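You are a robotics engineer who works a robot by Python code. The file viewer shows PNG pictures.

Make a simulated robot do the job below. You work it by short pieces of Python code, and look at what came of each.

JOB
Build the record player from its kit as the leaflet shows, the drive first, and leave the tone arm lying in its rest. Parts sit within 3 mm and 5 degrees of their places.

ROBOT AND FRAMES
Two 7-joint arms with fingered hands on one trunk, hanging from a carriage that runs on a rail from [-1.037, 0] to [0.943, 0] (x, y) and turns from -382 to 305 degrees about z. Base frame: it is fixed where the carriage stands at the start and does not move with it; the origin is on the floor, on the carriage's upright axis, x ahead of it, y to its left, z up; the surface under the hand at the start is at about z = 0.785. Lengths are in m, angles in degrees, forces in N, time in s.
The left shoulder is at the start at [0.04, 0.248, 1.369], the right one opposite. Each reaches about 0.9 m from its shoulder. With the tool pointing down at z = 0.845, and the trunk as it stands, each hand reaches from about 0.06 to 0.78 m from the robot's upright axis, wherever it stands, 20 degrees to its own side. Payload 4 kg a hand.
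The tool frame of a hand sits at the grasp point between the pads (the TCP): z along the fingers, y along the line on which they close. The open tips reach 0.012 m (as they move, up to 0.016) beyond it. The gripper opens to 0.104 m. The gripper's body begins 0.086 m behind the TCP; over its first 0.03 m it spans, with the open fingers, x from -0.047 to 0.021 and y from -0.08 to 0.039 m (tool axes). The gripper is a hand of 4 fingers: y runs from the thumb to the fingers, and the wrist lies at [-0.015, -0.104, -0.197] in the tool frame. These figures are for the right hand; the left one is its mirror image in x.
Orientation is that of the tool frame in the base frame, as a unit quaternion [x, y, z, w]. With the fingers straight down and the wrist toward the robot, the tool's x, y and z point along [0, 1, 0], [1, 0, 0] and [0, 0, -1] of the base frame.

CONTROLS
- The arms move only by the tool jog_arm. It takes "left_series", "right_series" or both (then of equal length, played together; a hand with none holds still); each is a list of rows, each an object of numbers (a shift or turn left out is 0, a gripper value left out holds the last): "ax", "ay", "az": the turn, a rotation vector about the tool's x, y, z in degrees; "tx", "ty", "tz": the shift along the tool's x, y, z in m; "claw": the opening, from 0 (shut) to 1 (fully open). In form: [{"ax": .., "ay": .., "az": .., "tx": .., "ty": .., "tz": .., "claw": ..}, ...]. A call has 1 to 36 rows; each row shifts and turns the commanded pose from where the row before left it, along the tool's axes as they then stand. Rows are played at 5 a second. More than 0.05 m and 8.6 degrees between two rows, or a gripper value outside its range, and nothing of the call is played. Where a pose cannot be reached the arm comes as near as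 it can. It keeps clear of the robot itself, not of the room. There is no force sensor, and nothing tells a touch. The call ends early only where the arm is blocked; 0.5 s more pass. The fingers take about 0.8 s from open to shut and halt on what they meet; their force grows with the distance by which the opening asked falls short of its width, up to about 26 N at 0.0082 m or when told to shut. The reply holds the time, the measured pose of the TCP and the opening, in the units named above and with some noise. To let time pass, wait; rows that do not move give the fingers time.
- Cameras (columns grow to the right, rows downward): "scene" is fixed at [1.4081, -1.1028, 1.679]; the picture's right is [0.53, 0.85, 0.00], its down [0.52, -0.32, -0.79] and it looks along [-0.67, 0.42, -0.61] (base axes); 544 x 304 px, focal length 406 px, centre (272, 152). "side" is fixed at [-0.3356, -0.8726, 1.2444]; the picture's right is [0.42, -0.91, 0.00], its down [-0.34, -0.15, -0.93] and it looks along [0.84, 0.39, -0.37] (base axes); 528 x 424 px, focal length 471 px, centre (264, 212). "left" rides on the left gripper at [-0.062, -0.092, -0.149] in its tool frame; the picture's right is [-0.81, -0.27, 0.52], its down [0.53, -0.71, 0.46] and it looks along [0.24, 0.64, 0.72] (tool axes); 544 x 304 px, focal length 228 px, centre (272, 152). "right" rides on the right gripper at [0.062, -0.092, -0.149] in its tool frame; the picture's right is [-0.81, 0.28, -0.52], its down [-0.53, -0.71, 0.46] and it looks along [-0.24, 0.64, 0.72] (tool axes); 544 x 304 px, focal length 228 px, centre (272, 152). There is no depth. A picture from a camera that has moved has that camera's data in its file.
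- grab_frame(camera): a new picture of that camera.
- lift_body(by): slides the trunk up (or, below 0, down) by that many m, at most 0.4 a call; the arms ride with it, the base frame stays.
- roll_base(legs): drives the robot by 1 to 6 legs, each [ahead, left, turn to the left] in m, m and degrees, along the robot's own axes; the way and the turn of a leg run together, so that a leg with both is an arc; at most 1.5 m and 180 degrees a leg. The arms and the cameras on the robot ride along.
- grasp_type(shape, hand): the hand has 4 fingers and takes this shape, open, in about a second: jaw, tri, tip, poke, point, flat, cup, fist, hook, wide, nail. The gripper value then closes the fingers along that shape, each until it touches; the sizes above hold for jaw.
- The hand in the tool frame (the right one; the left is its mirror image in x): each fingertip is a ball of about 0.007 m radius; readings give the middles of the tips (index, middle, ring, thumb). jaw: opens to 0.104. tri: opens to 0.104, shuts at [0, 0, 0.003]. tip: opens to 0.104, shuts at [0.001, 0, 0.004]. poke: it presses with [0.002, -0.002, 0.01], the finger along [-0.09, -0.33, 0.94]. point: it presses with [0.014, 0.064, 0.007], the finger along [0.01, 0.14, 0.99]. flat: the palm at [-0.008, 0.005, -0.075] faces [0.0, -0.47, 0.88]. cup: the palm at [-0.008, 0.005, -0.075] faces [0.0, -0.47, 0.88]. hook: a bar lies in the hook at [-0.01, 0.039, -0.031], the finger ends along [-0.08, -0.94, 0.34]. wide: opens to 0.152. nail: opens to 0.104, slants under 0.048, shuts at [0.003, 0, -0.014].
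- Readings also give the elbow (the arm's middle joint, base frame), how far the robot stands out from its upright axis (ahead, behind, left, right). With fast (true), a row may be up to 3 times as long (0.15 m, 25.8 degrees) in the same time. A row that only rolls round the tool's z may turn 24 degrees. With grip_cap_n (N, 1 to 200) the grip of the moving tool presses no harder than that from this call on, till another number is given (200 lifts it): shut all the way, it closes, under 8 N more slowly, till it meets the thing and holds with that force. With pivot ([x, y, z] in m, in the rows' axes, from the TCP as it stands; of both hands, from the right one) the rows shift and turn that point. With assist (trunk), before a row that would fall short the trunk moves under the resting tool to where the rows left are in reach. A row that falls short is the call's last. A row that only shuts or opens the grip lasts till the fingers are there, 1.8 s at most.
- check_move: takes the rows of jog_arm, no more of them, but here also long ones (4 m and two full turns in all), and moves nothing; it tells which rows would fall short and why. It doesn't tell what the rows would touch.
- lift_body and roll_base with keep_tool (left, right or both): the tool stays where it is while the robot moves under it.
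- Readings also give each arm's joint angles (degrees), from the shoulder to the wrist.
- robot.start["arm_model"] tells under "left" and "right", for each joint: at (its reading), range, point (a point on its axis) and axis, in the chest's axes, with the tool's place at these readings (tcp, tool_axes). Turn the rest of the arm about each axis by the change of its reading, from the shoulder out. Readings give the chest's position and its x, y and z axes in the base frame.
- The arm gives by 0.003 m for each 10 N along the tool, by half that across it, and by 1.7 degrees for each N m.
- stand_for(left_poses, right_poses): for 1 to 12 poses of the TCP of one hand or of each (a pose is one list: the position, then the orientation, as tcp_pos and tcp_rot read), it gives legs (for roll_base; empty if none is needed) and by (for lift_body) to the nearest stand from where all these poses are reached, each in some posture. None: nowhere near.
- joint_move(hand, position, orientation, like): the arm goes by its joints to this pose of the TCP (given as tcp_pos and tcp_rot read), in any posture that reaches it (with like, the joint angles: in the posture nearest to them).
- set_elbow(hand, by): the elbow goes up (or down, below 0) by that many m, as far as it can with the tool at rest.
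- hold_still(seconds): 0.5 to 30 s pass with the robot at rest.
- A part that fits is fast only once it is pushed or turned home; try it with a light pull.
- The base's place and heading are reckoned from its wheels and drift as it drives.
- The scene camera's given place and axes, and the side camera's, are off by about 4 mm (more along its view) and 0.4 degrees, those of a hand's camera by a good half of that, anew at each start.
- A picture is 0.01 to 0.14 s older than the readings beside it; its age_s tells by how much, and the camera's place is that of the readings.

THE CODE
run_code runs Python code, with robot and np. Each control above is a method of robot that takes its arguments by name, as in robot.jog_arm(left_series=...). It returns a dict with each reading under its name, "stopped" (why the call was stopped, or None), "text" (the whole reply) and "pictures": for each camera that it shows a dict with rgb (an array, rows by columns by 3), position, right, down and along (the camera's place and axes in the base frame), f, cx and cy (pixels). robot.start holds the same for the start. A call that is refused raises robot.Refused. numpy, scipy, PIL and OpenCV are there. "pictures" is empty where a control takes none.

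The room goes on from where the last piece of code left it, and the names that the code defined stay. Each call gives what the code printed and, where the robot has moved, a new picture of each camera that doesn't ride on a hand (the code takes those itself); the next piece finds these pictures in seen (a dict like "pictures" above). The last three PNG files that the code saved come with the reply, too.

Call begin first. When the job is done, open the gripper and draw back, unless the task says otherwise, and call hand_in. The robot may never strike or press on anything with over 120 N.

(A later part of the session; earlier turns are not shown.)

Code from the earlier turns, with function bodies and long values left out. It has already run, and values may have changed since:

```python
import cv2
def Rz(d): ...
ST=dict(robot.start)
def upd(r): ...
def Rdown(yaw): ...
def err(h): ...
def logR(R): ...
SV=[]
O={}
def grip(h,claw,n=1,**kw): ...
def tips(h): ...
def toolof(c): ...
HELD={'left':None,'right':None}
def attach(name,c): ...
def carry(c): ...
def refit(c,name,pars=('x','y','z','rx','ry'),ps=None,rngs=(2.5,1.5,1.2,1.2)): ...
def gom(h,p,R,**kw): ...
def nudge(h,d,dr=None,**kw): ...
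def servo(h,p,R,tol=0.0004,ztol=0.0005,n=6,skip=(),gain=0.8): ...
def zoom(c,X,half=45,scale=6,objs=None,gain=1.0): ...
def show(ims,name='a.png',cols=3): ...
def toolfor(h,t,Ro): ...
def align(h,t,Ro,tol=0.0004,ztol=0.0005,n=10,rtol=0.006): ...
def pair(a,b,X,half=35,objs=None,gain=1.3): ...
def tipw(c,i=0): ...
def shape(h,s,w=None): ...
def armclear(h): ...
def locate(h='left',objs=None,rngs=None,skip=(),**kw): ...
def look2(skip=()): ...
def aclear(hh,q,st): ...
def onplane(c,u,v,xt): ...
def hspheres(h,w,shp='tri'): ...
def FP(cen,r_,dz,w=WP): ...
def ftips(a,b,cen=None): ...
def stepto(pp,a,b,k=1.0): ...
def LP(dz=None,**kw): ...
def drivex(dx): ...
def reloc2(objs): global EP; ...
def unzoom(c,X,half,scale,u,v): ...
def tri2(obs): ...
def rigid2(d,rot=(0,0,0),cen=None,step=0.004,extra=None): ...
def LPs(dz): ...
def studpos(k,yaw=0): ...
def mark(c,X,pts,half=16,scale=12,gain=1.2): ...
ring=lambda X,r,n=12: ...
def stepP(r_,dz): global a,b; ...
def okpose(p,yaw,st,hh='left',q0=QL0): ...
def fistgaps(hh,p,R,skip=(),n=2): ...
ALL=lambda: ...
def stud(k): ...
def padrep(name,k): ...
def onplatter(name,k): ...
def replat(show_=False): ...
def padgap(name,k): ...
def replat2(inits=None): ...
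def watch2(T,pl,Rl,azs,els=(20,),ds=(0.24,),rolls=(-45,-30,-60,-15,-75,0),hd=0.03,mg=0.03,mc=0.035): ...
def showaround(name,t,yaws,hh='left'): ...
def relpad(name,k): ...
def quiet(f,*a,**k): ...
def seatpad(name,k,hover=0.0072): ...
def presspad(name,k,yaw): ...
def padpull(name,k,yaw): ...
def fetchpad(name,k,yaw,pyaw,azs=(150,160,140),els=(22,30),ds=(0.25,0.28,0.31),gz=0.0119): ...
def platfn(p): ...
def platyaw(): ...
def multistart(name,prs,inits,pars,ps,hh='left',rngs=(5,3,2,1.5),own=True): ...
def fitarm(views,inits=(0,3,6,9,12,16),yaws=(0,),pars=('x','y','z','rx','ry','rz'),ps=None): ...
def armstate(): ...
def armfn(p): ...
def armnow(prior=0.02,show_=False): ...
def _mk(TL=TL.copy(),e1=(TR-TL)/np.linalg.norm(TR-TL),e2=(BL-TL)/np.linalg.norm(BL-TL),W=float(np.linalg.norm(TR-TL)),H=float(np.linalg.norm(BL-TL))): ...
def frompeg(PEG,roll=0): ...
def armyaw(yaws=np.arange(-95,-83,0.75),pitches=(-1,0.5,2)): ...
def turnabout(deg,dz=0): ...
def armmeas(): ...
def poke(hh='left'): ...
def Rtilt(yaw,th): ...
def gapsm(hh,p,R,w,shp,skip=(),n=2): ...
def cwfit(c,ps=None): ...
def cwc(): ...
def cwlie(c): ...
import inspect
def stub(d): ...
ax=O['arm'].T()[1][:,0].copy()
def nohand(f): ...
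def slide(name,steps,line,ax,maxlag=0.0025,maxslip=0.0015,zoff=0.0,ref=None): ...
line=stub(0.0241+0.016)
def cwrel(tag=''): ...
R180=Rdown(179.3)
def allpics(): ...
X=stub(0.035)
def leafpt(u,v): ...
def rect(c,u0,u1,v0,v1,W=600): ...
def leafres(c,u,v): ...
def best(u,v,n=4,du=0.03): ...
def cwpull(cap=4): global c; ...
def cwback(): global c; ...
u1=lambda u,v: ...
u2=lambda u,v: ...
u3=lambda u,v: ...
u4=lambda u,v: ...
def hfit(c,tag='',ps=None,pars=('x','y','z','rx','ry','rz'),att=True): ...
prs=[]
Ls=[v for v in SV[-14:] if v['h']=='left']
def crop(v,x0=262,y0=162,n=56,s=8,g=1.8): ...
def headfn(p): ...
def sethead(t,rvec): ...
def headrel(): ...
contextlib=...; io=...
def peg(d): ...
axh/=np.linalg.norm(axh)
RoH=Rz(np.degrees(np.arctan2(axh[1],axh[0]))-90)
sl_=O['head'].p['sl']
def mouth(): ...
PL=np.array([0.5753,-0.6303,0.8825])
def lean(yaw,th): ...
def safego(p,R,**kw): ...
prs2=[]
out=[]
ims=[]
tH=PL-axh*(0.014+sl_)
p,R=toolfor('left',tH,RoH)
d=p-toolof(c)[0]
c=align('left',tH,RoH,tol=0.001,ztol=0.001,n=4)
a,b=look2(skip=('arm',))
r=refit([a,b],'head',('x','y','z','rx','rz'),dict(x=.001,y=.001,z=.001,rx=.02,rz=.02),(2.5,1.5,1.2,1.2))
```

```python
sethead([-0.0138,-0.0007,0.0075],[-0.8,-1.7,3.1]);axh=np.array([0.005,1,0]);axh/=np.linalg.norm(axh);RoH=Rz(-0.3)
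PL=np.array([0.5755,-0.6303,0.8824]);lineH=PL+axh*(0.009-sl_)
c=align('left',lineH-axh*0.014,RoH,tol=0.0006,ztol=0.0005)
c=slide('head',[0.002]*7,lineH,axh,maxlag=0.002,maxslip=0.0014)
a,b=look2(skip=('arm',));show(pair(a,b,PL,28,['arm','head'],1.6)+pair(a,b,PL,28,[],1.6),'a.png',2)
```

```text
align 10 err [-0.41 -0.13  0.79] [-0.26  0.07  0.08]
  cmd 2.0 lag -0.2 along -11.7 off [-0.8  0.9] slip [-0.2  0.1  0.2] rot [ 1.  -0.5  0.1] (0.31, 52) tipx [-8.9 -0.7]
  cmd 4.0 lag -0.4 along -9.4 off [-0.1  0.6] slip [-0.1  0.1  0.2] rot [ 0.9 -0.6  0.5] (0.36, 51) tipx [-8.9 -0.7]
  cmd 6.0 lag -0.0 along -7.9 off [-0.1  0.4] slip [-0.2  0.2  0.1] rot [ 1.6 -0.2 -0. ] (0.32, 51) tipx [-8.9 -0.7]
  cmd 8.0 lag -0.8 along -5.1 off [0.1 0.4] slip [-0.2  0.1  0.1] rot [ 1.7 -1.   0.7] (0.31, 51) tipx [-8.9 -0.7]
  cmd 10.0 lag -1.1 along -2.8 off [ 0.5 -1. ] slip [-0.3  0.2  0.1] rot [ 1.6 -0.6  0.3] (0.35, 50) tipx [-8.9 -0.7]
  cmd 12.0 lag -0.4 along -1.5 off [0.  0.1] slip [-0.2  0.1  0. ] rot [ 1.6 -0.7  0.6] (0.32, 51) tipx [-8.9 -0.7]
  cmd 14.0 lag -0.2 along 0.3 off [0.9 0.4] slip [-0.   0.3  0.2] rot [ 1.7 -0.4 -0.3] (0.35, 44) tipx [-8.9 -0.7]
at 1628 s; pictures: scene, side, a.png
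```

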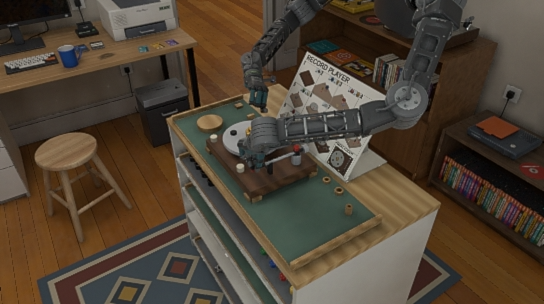

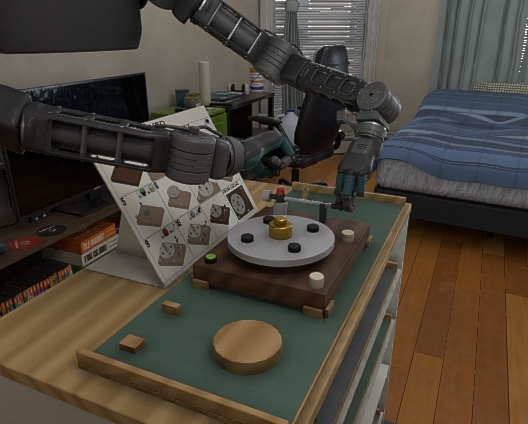

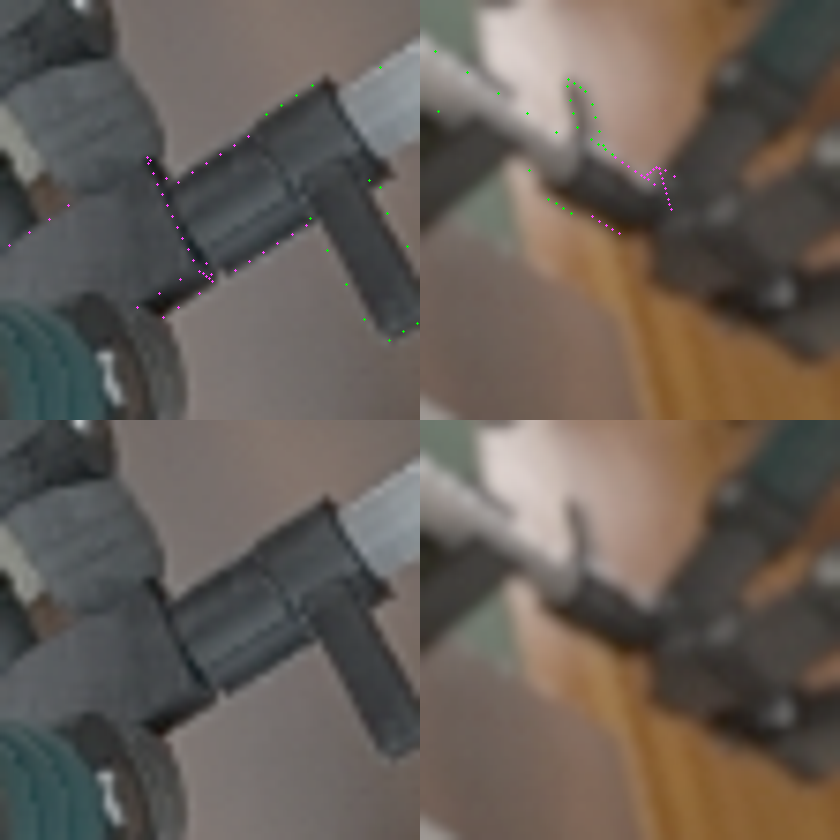

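```python
def hrel(tag=''):
    c=locate('left',skip=('arm',));T=O['head'].T();r=refit(c,'head',('x','y','z','rx','rz'),dict(x=.0005,y=.002,z=.0004,rx=.01,rz=.02),(3,2,1.3,1.2));t1,R1=O['head'].T();attach('head',c) if HELD['left'] else None
    print(tag,'head along %.1f'%((t1-lineH)@axh*1000),'tcp along %.1f'%((toolof(c)[0]-lineH)@axh*1000),'off',np.round((t1-lineH)[[0,2]]*1000,1),'rot',np.round(np.degrees(logR(R1)),1),r,'tipx',np.round(tips('left')[[0,1,3],0]*1000,1),'w',ST['left_width'],err('left')[0]);return c
c=hrel('start');p00=toolof(c)[0].copy();s00=(toolof(c)[0]-O['head'].T()[0])@axh;tot=0
for i in range(6):
    e=lineH+[0.0005,0,0]-O['head'].T()[0];e-=axh*(e@axh)
    nudge('left',axh*0.0015+np.clip(e*0.5,-0.0007,0.0007),check=False);tot+=0.0015;c=hrel('push');lag=tot-(toolof(c)[0]-p00)@axh;slp=(toolof(c)[0]-O['head'].T()[0])@axh-s00
    print('   lag %.1f slip %.1f'%(lag*1000,slp*1000))
    if lag>0.004 or slp>0.003: break
a,b=look2(skip=('arm',));show(pair(a,b,PL,28,['arm','head'],1.6)+pair(a,b,PL,28,[],1.6),'a.png',2)
```

```text
start head along 0.7 tcp along -13.6 off [0.8 0.5] rot [ 0.4 -0.1 -0.1] (0.42, 45) tipx [-8.9  9.6 -0.7] w 0.0112 [ 0.4 -2.8 -0.9]
push head along 1.0 tcp along -13.3 off [0.6 0.4] rot [-0.1 -0.1  0.1] (0.43, 46) tipx [-8.9  9.6 -0.7] w 0.0112 [ 0.2 -4.  -0.8]
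   lag 1.2 slip 0.1
push head along 1.2 tcp along -12.9 off [0.7 0.8] rot [-0.5 -0.1  1.4] (0.44, 47) tipx [-8.9  9.6 -0.2] w 0.0112 [ 0.1 -5.2 -0.3]
   lag 2.3 slip 0.1
push head along 1.1 tcp along -12.8 off [0.7 0.6] rot [-0.9 -0.1  1.6] (0.44, 43) tipx [-8.9  9.6 -0.2] w 0.0112 [ 0.4 -5.6 -2. ]
   lag 3.7 slip 0.4
push head along 1.3 tcp along -12.3 off [0.4 0.8] rot [-1.3 -0.   1.9] (0.42, 42) tipx [-8.9  9.6 -0.2] w 0.0113 [-0.  -6.8 -1.4]
   lag 4.8 slip 0.6
at 1630 s; pictures: scene, side, a.png
```

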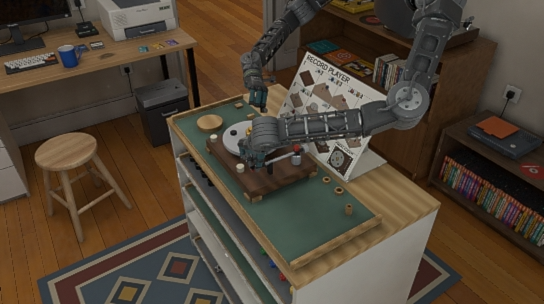

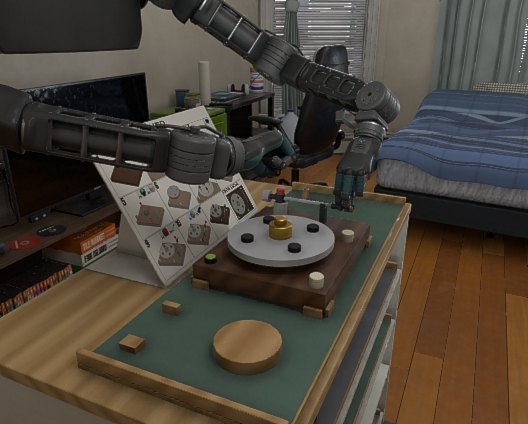

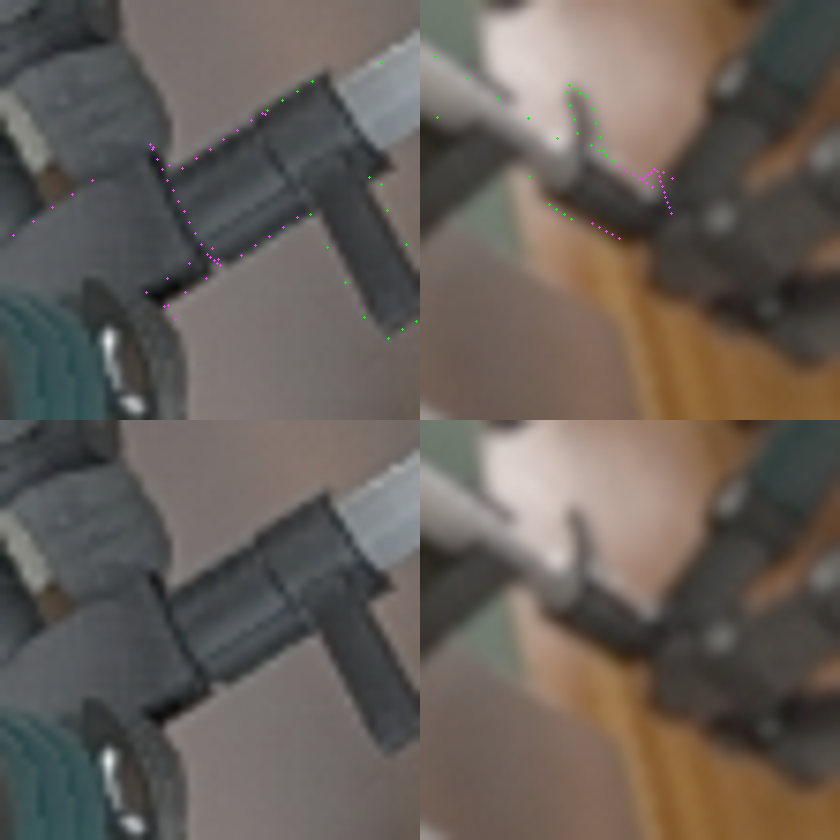

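```python
upd(robot.hold_still(seconds=1))
def hstep(s,tag):
    global c
    e=lineH+[0.0005,0,0]-O['head'].T()[0];e-=axh*(e@axh)
    nudge('left',axh*s+np.clip(e*0.5,-0.0007,0.0007),check=False);c=hrel(tag)
hstep(-0.0025,'ease');hstep(-0.0025,'ease')
ims=[]
for i in range(4):
    hstep(-0.0015,'pull');ims.append(zoom(c,PL,24,8,[],1.6))
    if (O['head'].T()[0]-lineH)@axh<-0.0018: break
show(ims,'a.png',2)
```

```text
ease head along 0.8 tcp along -12.7 off [0.6 0.2] rot [-1.5 -0.   1.5] (0.45, 43) tipx [-8.9  9.6 -0.2] w 0.0113 [ 0.2 -4.6 -1.7]
ease head along 0.1 tcp along -13.8 off [ 0.2 -0.7] rot [-0.9 -0.   1.9] (0.42, 42) tipx [-8.9  9.6 -1.2] w 0.0113 [-2.2 -2.7 -2.4]
pull head along -0.0 tcp along -14.0 off [ 0.2 -0.5] rot [-0.8 -0.1  1.9] (0.4, 43) tipx [-8.9  9.6 -1.2] w 0.0113 [-2.3 -1.3 -2.9]
pull head along 0.1 tcp along -14.3 off [ 0.3 -0.3] rot [-0.2 -0.1  0.9] (0.42, 47) tipx [-8.9  9.6 -1.2] w 0.0113 [-2.6 -0.2 -2.9]
pull head along -0.2 tcp along -15.3 off [ 0.2 -0.5] rot [ 0.2 -0.1  0.3] (0.44, 47) tipx [-8.9  9.6 -1.2] w 0.0112 [-2.4  1.  -2.7]
pull head along -4.5 tcp along -18.9 off [0.3 0.1] rot [-0.4 -0.  -0.2] (0.49, 59) tipx [-8.9  9.6 -0.1] w 0.0106 [-1.3 -2.9 -2.4]
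at 1634 s; pictures: scene, side, a.png
```

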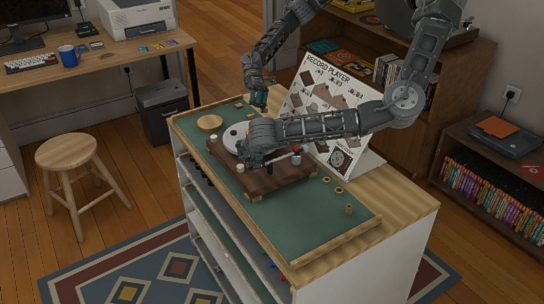

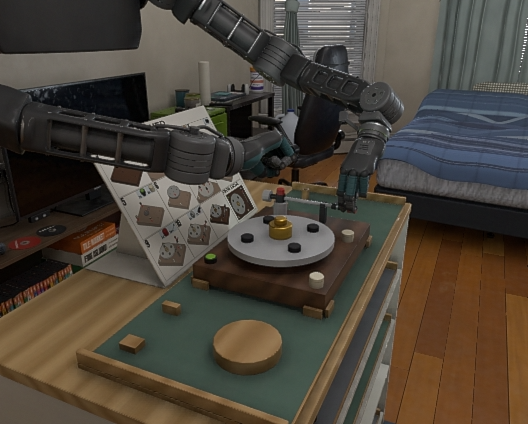

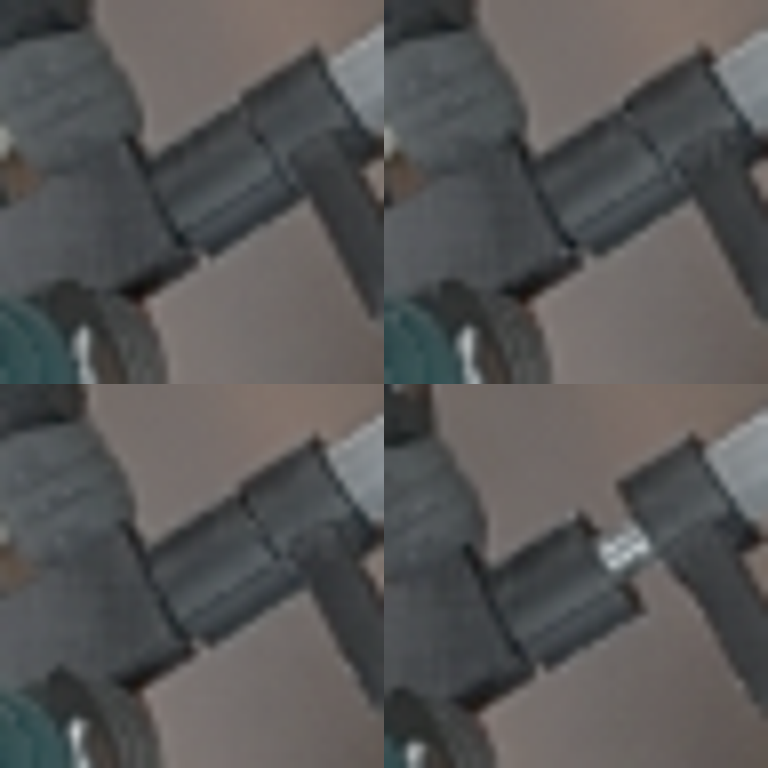

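```python
def hpress(maxlag=0.0052):
    global c
    for i in range(6):
        al=(O['head'].T()[0]-lineH)@axh
        if al>0.0: break
        hstep(min(0.002,0.0008-al),'in')
    p00=toolof(c)[0].copy();s00=(toolof(c)[0]-O['head'].T()[0])@axh;tot=0
    for i in range(7):
        hstep(0.0015,'push');tot+=0.0015;lag=tot-(toolof(c)[0]-p00)@axh;slp=(toolof(c)[0]-O['head'].T()[0])@axh-s00
        print('   lag %.1f slip %.1f'%(lag*1000,slp*1000))
        if lag>maxlag or slp>0.003: break
    upd(robot.hold_still(seconds=1));return lag
lag=hpress(0.0048)
a,b=look2(skip=('arm',));show(pair(a,b,PL,28,['arm','head'],1.6)+pair(a,b,PL,28,[],1.6),'a.png',2)
```

```text
in head along -3.0 tcp along -17.0 off [ 0.4 -0.4] rot [ 0.1 -0.1 -0.2] (0.3, 53) tipx [-8.9  9.6 -0.1] w 0.0106 [-1.7 -2.3 -3.3]
in head along -0.5 tcp along -14.7 off [0.5 0.7] rot [ 0.4 -0.1 -1.1] (0.4, 48) tipx [-8.9  9.6 -0.1] w 0.0106 [-2.6 -1.5 -2.5]
in head along 0.6 tcp along -13.5 off [0.4 0. ] rot [ 0.8 -0.1 -1.4] (0.32, 44) tipx [-8.9  9.6 -0.1] w 0.0105 [-2.5 -2.5 -2.7]
push head along 0.7 tcp along -13.2 off [0.3 0.5] rot [ 1.  -0.1 -2.5] (0.36, 44) tipx [-8.9  9.6 -0.1] w 0.0103 [-2.9 -3.7 -2.2]
   lag 1.2 slip 0.3
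push head along 0.7 tcp along -12.5 off [1.3 1. ] rot [ 1.1 -0.  -2. ] (0.26, 43) tipx [-8.9  9.6 -0.1] w 0.0103 [-1.2 -4.1 -0.2]
   lag 2.0 slip 0.9
push head along 1.4 tcp along -12.0 off [0.8 1.1] rot [ 0.5 -0.  -1.2] (0.52, 48) tipx [-8.9  9.6  0.8] w 0.0104 [-1.3 -4.9 -1. ]
   lag 3.0 slip 0.7
push head along 1.7 tcp along -11.3 off [0.7 0.8] rot [ 0.5 -0.1 -0.8] (0.42, 34) tipx [-7.9  9.1  0.8] w 0.0128 [-0.9 -5.5 -0. ]
   lag 3.8 slip 1.1
push head along 1.6 tcp along -11.2 off [1.2 0.9] rot [ 0.2 -0.3 -0.5] (0.43, 36) tipx [-7.9  9.1  0.8] w 0.012 [-0.3 -6.9  0.6]
   lag 5.2 slip 1.3
at 1640 s; pictures: scene, side, a.png
```

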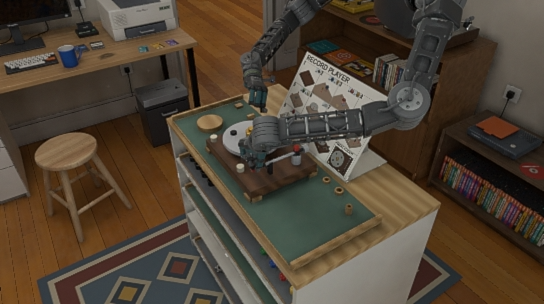

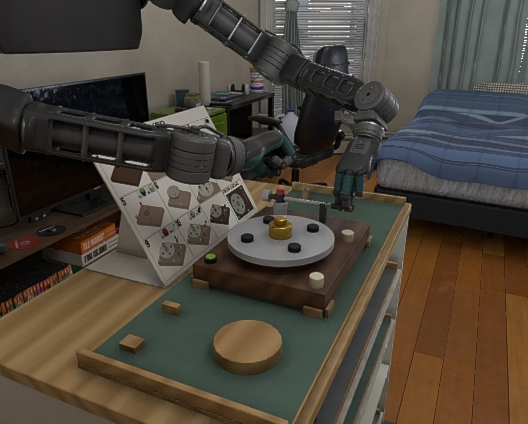

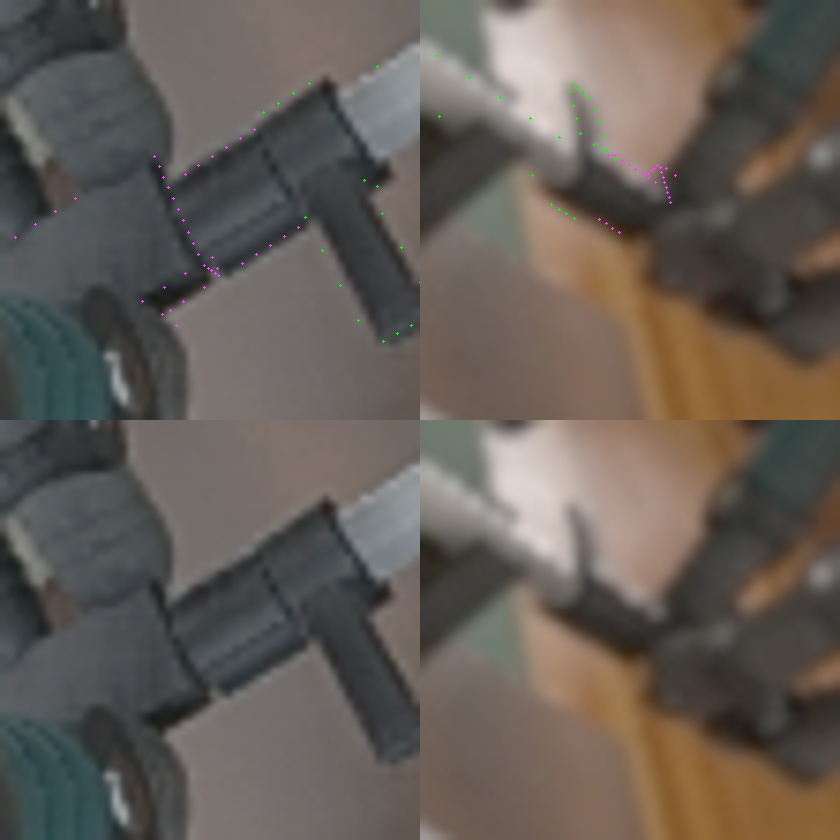

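```python
hstep(-0.0025,'ease');hstep(-0.0025,'ease');ims=[zoom(c,PL,24,8,[],1.6)]
for i in range(3):
    hstep(-0.0012,'pull');ims.append(zoom(c,PL,24,8,[],1.6))
    if (O['head'].T()[0]-lineH)@axh<-0.0018 or err('left')[0][1]>-0.4: break
show(ims,'a.png',2)
```

```text
ease head along 1.6 tcp along -11.9 off [0.5 0. ] rot [ 0.3 -0.2 -0.5] (0.43, 36) tipx [-7.9  9.1 -0.3] w 0.0118 [-2.  -6.1 -0.1]
ease head along 1.2 tcp along -12.9 off [ 0.4 -0.2] rot [ 0.2 -0.3 -0.1] (0.45, 40) tipx [-7.9  9.1 -0.3] w 0.0118 [-1.6 -3.3 -0.7]
pull head along 1.2 tcp along -13.2 off [ 0.4 -0.4] rot [ 0.1 -0.3  0.5] (0.47, 42) tipx [-7.9  9.1 -1.8] w 0.0118 [-1.6 -2.4 -1.1]
pull head along 1.1 tcp along -13.5 off [ 0.2 -0.3] rot [-0.3 -0.3  1.3] (0.43, 44) tipx [-7.9  9.1 -1.1] w 0.0118 [-2.5 -2.5 -1.1]
pull head along 1.0 tcp along -14.1 off [ 0.  -0.1] rot [-0.5 -0.4  1.8] (0.4, 50) tipx [-8.   9.1 -0.9] w 0.0119 [-1.7 -1.3 -2. ]
at 1642 s; pictures: scene, side, a.png
```

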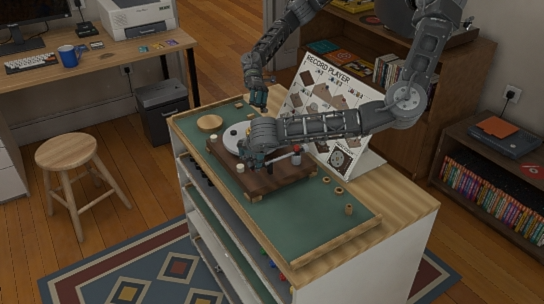

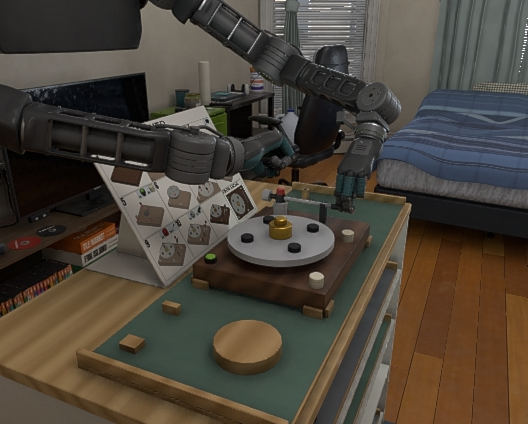

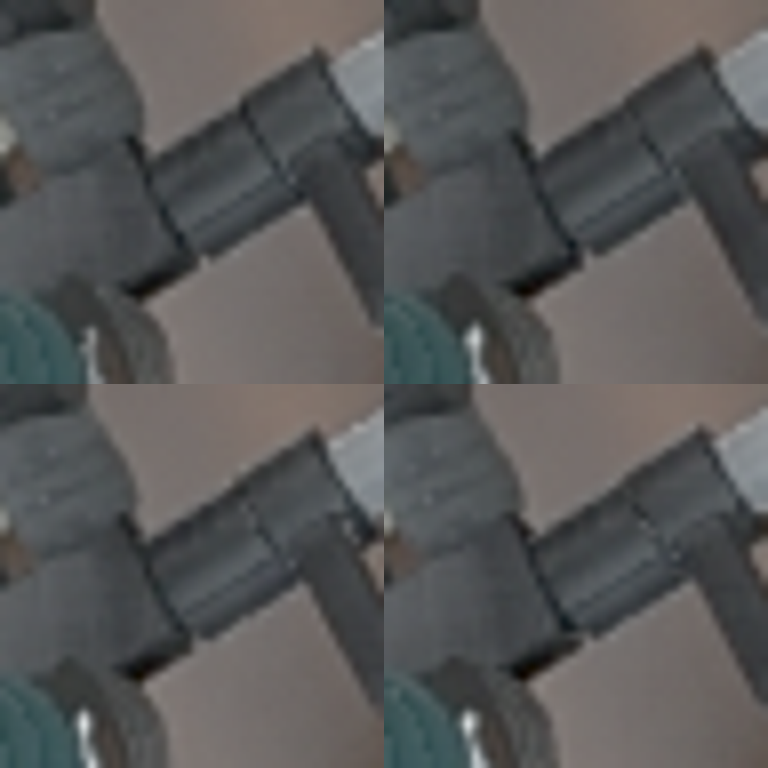

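```python
nudge('left',axh*0.002,check=False);c=hrel('neutral')
grip('left',0.032/0.104,grip_cap_n=200);HELD['left']=None;upd(robot.hold_still(seconds=0.5));c=hrel('open')
nudge('left',[0,0,0.022],step=0.006,check=False);nudge('left',[0,-0.02,0.008],check=False)
a,b=look2(skip=('arm',))
r=refit([a,b],'arm',('x','y','z','rx','ry','rz'),dict(x=.0007,y=.0007,z=.0007,rx=.02,ry=.01,rz=.01),(3,2,1.5,1.2));print(r,armstate(),np.round(peg(0.137)*1000,1))
r=refit([a,b],'head',('x','y','z','rx','ry','rz'),dict(x=.001,y=.001,z=.001,rx=.04,ry=.06,rz=.03),(3,2,1.5,1.2));t,R=O['head'].T();print(r,np.round((t-peg(0.128+sl_))*1000,1),np.round(np.degrees(logR(R)),1))
X_=t-R[:,1]*0.008;show([zoom(a,X_,36,6,['arm','head'],1.6),zoom(b,X_,24,9,['arm','head'],1.6),zoom(a,X_,36,6,[],1.6),zoom(b,X_,24,9,[],1.6)],'a.png',2)
```

```text
neutral head along 1.2 tcp along -13.5 off [ 0.1 -0. ] rot [-0.8 -0.3  1.7] (0.39, 41) tipx [-9.4  9.1 -0.9] w 0.0108 [-3.  -2.3 -1.4]
open head along 1.0 tcp along -11.9 off [ 0.2 -0.1] rot [-1.3 -0.3  1.4] (0.41, 59) tipx [-9.7  7.9 -0.5] w 0.0336 [-2.2 -0.4 -2.7]
(0.41, 131) hub [ 576.7 -492.6  872.6] pitch(front down) -0.2 roll 0.2 yaw -90.4 [ 575.7 -629.5  882.1]
(0.34, 148) [-0.6 -0.3 -0.9] [-0.   1.8 -0.4]
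at 1646 s; pictures: scene, side, a.png
```

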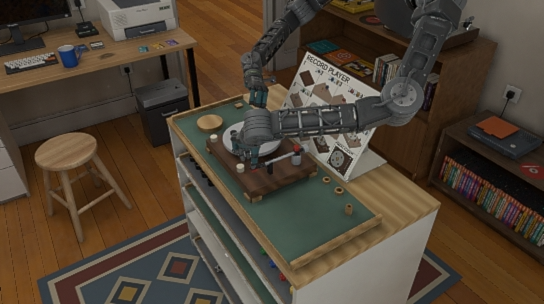

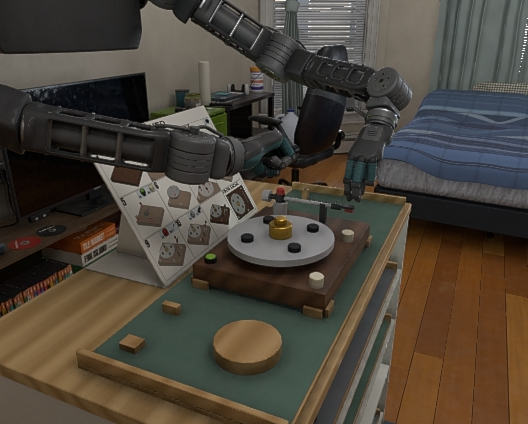

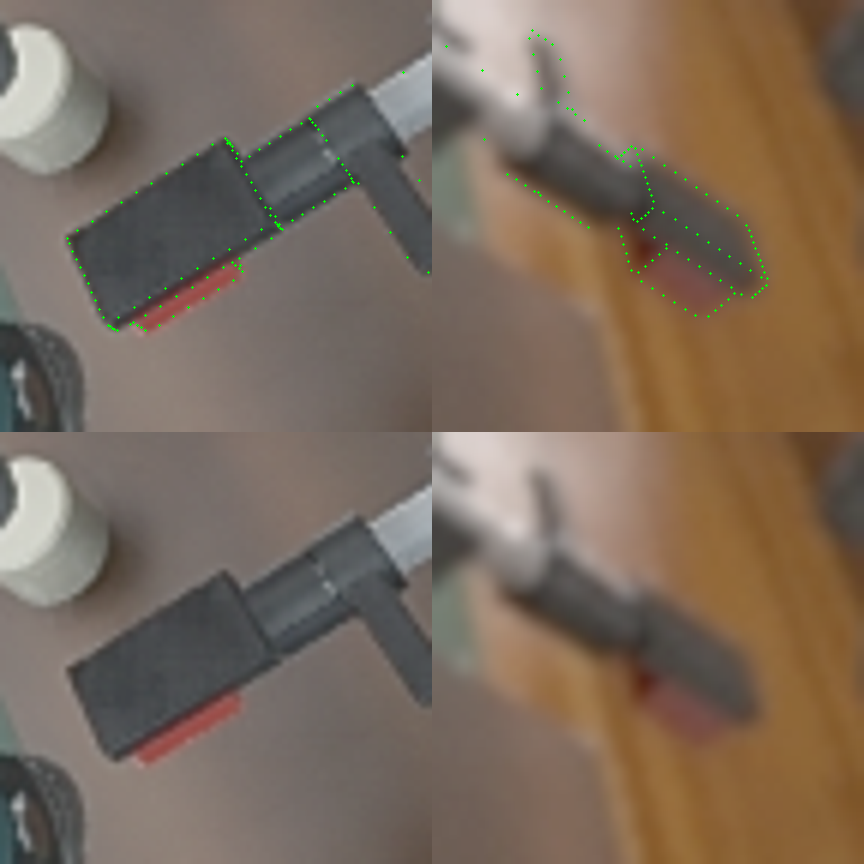

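```python
nudge('left',[0,0,0.02],check=False);shape('left','tip',0.036)
gom('left',[0.577,-0.47,0.945],R180,step=0.02,quiet=True,tol=10);gom('left',[0.577,-0.461,0.922],R180,step=0.01,quiet=True,tol=10);print(ST['left_joint angles'],armclear('left'))
def cwmeas(tag=''):
    a,b=look2(skip=('arm',));T=O['arm'].T()
    r0=refit([a,b],'arm',('x','y','z','rx','ry','rz'),dict(x=.0005,y=.0007,z=.0005,rx=.01,ry=.005,rz=.01),(2,1.5,1.2))
    r=refit([a,b],'cw',('x','y','z','rx','ry'),dict(x=.001,y=.001,z=.001,rx=.03,ry=.03),(3,2,1.3,1.2));t,R=O['cw'].T()
    print(tag,r,'cw-line',np.round((t-line)*1000,1),'cw-arm',np.round((t-stub(0.0401))*1000,1),'tilt',np.round(np.degrees(np.cross(ax,R[:,2])),1),r0,armstate());return a,b
a,b=cwmeas('loose');aL,bL=a,b
g=cwc()+[-0.001,0,0.0012];pa,Ra_=toolof(a);nudge('left',[g[0]-pa[0],g[1]-pa[1],0]);nudge('left',[0,0,g[2]-pa[2]+0.008],step=0.008);c=servo('left',g,R180,tol=0.0006,ztol=0.0006,skip=('arm',))
grip('left',0,grip_cap_n=8);c=cwrel('cap8');attach('cw',c);grip('left',0,grip_cap_n=22);c=cwrel('cap22');print([np.round((tipw(c,i)-cwc())*1000,1) for i in(0,3)],err('left'))
show([zoom(aL,X,24,9,[],1.3),zoom(bL,X,24,9,[],1.3)],'a.png',2)
```

```text
[10.2, 68.2, -37.2, 115.9, 82.6, -46.9, -41.1] 0.159
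loose (0.33, 57) cw-line [-0.1 -0.2 -0.8] cw-arm [ 0.4 -0.3 -0.3] tilt [-0.3  0.  -0. ] (0.41, 101) hub [ 576.6 -492.8  872.6] pitch(front down) -0.2 roll 0.2 yaw -90.5
servo 5 err [ 0.18 -0.1  -0.45] [-0.17  0.05  0.  ]
cap8 cw along -0.1 tcp along 7.8 off [-0.6 -0.6] (0.2, 28) tipx [-0.4  0. ] w 0.0233
cap22 cw along -0.2 tcp along 7.7 off [-0.9 -0.8] (0.27, 24) tipx [-1.5 -0.7] w 0.0201
[array([-15.3,   1.8,  -2.2]), array([17.7,  0.5, -0.1])] (array([-2.4, -0.7, -3. ]), array([-0.2, -0.1, -0.1]))
at 1659 s; pictures: scene, side, a.png
```

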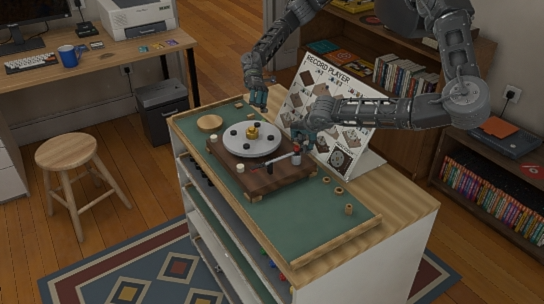

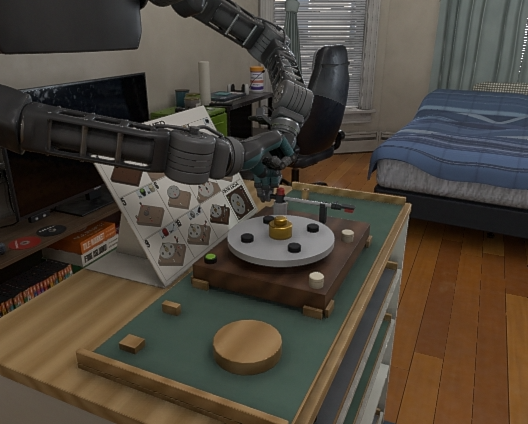

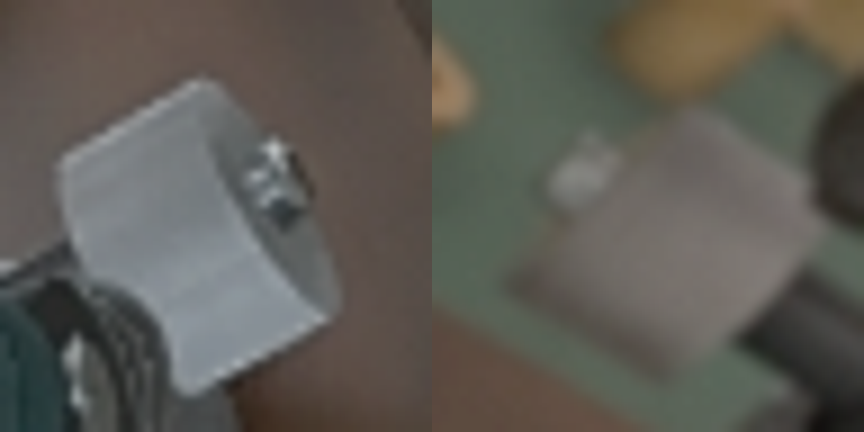

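```python
def cstep(s,tag,off=(-0.0003,0,-0.0001),g=0.5):
    global c
    e=line+np.array(off)-O['cw'].T()[0];e-=ax*(e@ax)
    nudge('left',ax*s+np.clip(e*g,-0.0008,0.0008),check=False);c=cwrel(tag)
cstep(0,'centre',g=1);cstep(0.001,'in')
p00=toolof(c)[0].copy();tot=0;e00=err('left')[0]
for i in range(9):
    cstep(0.0015,'push');tot+=0.0015;lag=tot-(toolof(c)[0]-p00)@ax;print('   lag %.1f'%(lag*1000),err('left')[0]-e00,'tilt',np.round(np.degrees(np.cross(ax,O['cw'].T()[1][:,2])),1))
    if lag>0.0068 or tips('left')[[0,3],0].min()<-0.006: break
upd(robot.hold_still(seconds=1));b=locate('right');i0=[zoom(c,X,28,8,[],1.4),zoom(b,X,28,8,[],1.4)]
cstep(-lag/2,'ease');cstep(-lag/2,'ease');print(err('left')[0]-e00)
show(i0,'a.png',2)
```

```text
centre cw along 0.1 tcp along 8.1 off [-0.  -0.6] (0.32, 25) tipx [-1.8 -0.7] w 0.0201
in cw along 0.9 tcp along 8.9 off [-0.3  0.2] (0.36, 23) tipx [-1.8 -0.7] w 0.02
push cw along 1.0 tcp along 10.2 off [-0.8  0.6] (0.27, 23) tipx [-1.8 -2.7] w 0.02
   lag 0.2 [-0.9  1.3  1.2] tilt [ 0.5 -0.  -0. ]
push cw along 1.1 tcp along 10.7 off [-1.4 -0.3] (0.28, 24) tipx [-1.8 -2.7] w 0.0199
   lag 1.2 [-1.6  2.8 -0.4] tilt [ 0. -0. -0.]
push cw along 1.0 tcp along 11.2 off [-1.3 -0.8] (0.41, 25) tipx [-1.8 -2.7] w 0.0199
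   lag 2.2 [-2.   3.8 -0.8] tilt [ 0.  -0.  -0.1]
push cw along 1.1 tcp along 11.4 off [-1.1 -1.1] (0.25, 25) tipx [-1.8 -2.3] w 0.0198
   lag 3.5 [-0.9  4.4 -0.7] tilt [ 0.  -0.  -0.2]
push cw along 1.2 tcp along 11.4 off [-1.1 -1.1] (0.24, 25) tipx [-1.8 -2.3] w 0.0198
   lag 5.0 [-1.2  5.9 -1. ] tilt [ 0.3 -0.  -0.2]
push cw along 1.3 tcp along 11.7 off [-0.5 -1.2] (0.17, 24) tipx [-1.8 -2.3] w 0.0198
   lag 6.2 [-0.2  6.5 -2.3] tilt [ 0.1 -0.  -0.2]
push cw along 1.4 tcp along 12.4 off [-0.6 -1.5] (0.26, 25) tipx [-1.8 -2.9] w 0.0198
   lag 7.0 [-0.8  7.2 -2.4] tilt [ 0.3 -0.  -0.3]
ease cw along 1.0 tcp along 11.4 off [-0.8 -1.1] (0.4, 24) tipx [-0.1 -1.8] w 0.019
ease cw along 1.2 tcp along 9.9 off [-0.   0.1] (0.21, 25) tipx [-0.6 -1. ] w 0.0188
[ 0.1  3.5 -0.7]
at 1666 s; pictures: scene, side, a.png
```

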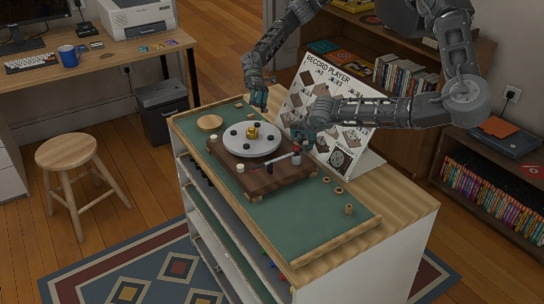

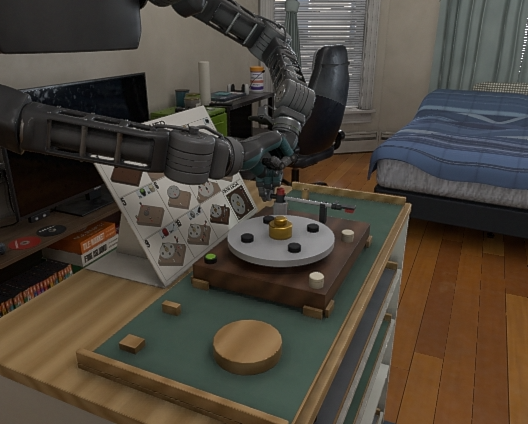

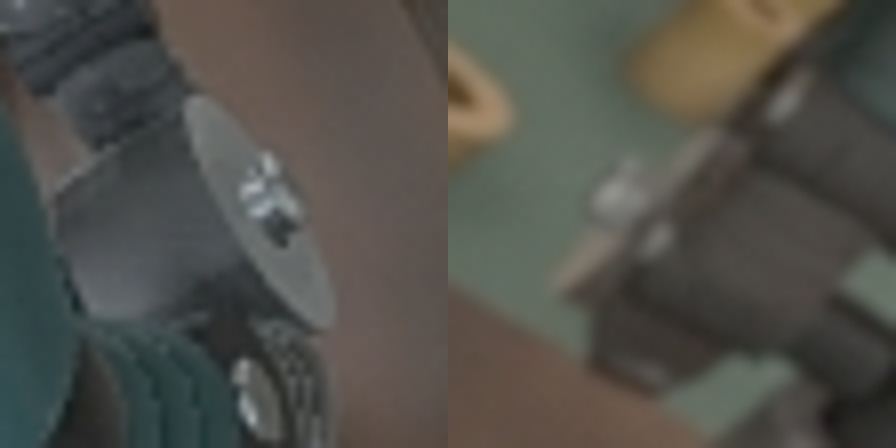

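```python
cstep(-0.0012,'ease')
grip('left',0.036/0.104,grip_cap_n=200);HELD['left']=None;c=cwrel('open')
nudge('left',[0,0,0.036],step=0.008,check=False)
a,b=cwmeas('pressed')
show([zoom(aL,X,24,9,[],1.3),zoom(bL,X,24,9,[],1.3),zoom(a,X,24,9,[],1.3),zoom(b,X,24,9,[],1.3)],'a.png',2)
```

```text
ease cw along 1.2 tcp along 9.8 off [-0.2 -0.1] (0.19, 24) tipx [-0.6  0.8] w 0.0188
open cw along 0.9 tcp along 11.5 off [ 0.  -0.1] (0.24, 40) tipx [ 0.6 -0.5] w 0.0372
pressed (0.3, 63) cw-line [ 0.1 -0.9 -0.5] cw-arm [ 0.3 -0.3 -0.1] tilt [ 0.1 -0.  -0. ] (0.41, 106) hub [ 576.8 -493.5  872.7] pitch(front down) -0.2 roll 0.2 yaw -90.5
at 1669 s; pictures: scene, side, a.png
```

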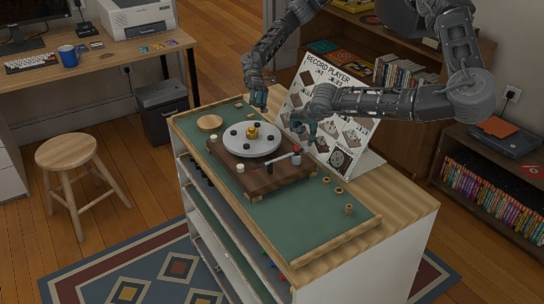

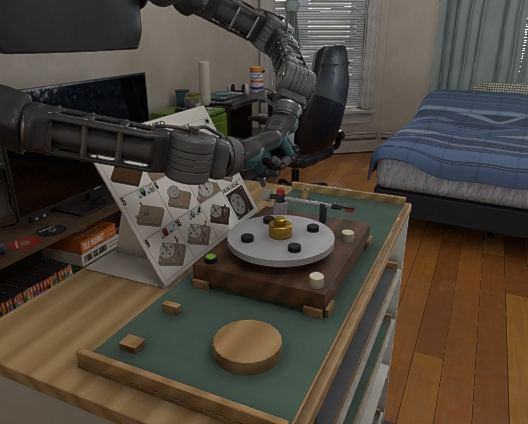

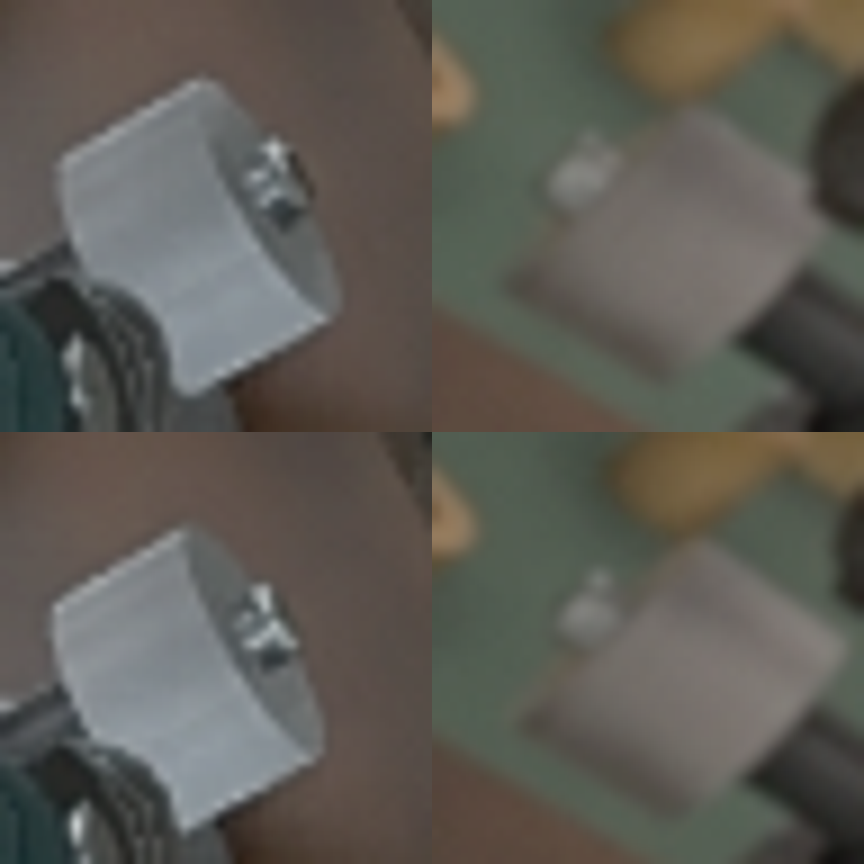

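```python
g=cwc()+[-0.001,0,0.0018];pa,Ra_=toolof(a);nudge('left',[g[0]-pa[0],g[1]-pa[1],0]);nudge('left',[0,0,g[2]-pa[2]+0.008],step=0.008);c=servo('left',g,R180,tol=0.0006,ztol=0.0006,skip=('arm',))
grip('left',0,grip_cap_n=2.5);upd(robot.hold_still(seconds=0.5));c=cwrel('cap2.5');attach('cw',c);e0=err('left')[0];z0=toolof(c)[0].copy();a0=(O['cw'].T()[0]-line)@ax
ims=[[zoom(c,stub(0.04),20,8,[],1.3),zoom(locate('right'),stub(0.035),20,8,[],1.3)]];tot=0
for i in range(5):
    e=z0-toolof(c)[0];e-=ax*(e@ax)
    nudge('left',-ax*0.001+np.clip(e*0.4,-0.0005,0.0005),check=False);tot+=0.001;c=cwrel('pull');lag=tot+(toolof(c)[0]-z0)@ax;print('    lag %.1f'%(lag*1000),err('left')[0]-e0)
    ims.append([zoom(c,stub(0.04),20,8,[],1.3),zoom(locate('right'),stub(0.035),20,8,[],1.3)])
    if (O['cw'].T()[0]-line)@ax<a0-0.003 or lag>0.002: break
ims=ims[:1]+ims[-3:] if len(ims)>4 else ims
show([i[0] for i in ims]+[i[1] for i in ims],'a.png',len(ims))
```

```text
servo 1 err [0.37 0.22 0.58] [-0.24  0.05  0.15]
cap2.5 cw along 1.0 tcp along 9.1 off [ 0.2 -0.6] (0.25, 29) tipx [0.2 1.1] w 0.0202
pull cw along 0.5 tcp along 8.5 off [-0.7 -0.7] (0.32, 30) tipx [0.2 1.1] w 0.0202
    lag 0.4 [-0.8 -0.1  0.5]
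pull cw along -0.4 tcp along 7.7 off [ 0.4 -0.4] (0.25, 29) tipx [0.2 1.1] w 0.0202
    lag 0.6 [-0.3 -0.3  0.4]
pull cw along -1.7 tcp along 6.3 off [ 0.1 -0.6] (0.24, 30) tipx [0.2 1.1] w 0.0203
    lag 0.2 [-0.4 -0.1 -0.6]
pull cw along -2.5 tcp along 5.5 off [ 0.4 -0.7] (0.23, 30) tipx [0.2 1.1] w 0.0203
    lag 0.4 [-1.4  0.4  0.9]
at 1675 s; pictures: scene, side, a.png
```

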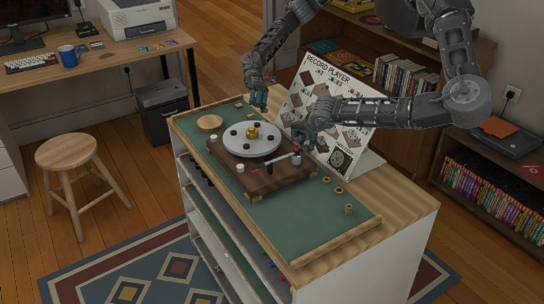

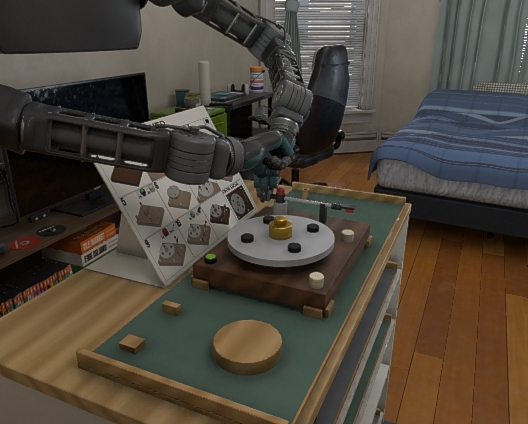

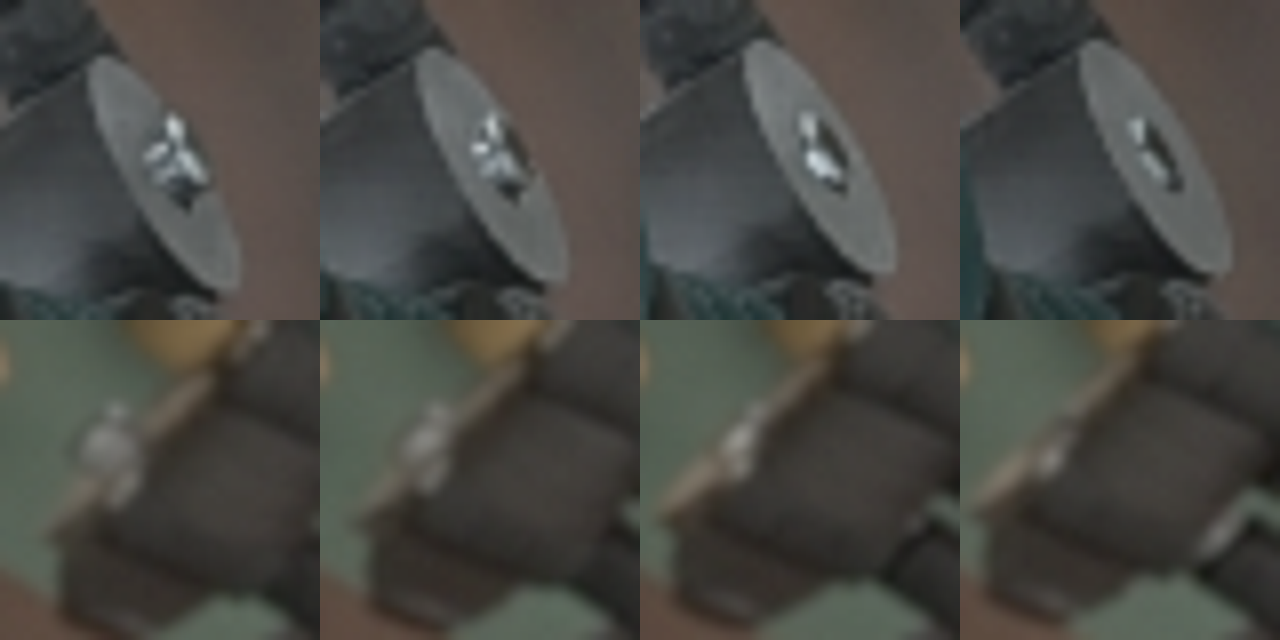

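```python
for i in range(4):
    al=(O['cw'].T()[0]-line)@ax
    if al>0.0006: break
    cstep(min(0.0018,0.0013-al),'back',off=(0,0,-0.0004))
iG=[i for i,v in enumerate(SV) if v is prs[0][0]]
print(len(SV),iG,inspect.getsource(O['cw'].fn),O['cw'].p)
idx=[i for i,v in enumerate(SV) if v['h']=='left' and v.get('shape')=='tip'];print(idx[:5],idx[-5:],len(idx))
tp=[(i,np.round(toolof(SV[i])[0],3).tolist(),int(np.degrees(np.arcsin(toolof(SV[i])[1][2,2])))) for i in idx if i>1300][:60];print(tp)
```

```text
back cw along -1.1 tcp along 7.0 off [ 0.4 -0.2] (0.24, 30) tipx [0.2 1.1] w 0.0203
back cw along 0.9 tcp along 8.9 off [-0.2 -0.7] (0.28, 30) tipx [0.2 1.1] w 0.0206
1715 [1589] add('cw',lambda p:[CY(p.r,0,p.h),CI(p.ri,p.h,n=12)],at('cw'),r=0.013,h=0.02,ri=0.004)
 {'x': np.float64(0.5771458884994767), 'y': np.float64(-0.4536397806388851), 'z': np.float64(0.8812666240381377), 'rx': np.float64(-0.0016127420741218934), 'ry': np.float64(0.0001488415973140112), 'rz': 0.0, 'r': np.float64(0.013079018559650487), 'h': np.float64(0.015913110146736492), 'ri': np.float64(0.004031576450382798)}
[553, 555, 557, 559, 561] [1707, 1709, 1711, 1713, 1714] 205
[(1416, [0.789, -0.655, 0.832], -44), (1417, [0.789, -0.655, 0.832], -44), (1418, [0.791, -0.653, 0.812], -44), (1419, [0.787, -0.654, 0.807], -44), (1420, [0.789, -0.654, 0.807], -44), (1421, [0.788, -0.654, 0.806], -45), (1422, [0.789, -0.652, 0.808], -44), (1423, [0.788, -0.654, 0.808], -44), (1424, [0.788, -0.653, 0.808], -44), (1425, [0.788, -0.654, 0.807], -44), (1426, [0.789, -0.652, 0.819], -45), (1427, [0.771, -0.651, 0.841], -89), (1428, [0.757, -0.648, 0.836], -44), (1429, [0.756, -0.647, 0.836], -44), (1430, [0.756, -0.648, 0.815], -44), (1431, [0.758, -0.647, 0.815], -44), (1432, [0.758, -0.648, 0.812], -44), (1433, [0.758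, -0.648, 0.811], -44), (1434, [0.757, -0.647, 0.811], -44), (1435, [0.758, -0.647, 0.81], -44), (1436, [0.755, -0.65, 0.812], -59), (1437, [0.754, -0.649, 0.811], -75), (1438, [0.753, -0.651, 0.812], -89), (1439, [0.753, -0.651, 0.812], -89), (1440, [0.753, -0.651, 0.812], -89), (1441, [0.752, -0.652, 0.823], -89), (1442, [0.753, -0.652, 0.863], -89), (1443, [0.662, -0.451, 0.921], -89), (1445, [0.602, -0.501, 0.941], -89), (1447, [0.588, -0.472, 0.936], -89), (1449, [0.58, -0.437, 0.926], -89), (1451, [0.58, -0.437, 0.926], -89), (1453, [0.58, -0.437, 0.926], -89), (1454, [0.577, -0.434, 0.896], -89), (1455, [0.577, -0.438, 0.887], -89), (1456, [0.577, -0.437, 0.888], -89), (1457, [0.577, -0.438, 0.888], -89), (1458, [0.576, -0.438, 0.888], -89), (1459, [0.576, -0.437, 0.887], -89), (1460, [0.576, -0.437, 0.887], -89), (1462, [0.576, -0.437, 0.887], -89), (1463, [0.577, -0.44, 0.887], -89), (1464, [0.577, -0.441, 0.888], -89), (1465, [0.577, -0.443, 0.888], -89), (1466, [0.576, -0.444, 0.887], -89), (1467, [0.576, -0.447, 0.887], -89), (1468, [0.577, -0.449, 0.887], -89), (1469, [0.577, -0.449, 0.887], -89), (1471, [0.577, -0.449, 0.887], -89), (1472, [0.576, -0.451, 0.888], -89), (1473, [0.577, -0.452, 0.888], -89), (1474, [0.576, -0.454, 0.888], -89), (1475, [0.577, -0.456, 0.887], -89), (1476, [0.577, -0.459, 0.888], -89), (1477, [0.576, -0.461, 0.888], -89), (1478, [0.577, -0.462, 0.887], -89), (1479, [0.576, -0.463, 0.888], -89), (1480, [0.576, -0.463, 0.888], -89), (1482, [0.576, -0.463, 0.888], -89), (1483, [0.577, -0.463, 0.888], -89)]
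at 1676 s; pictures: scene, side
```

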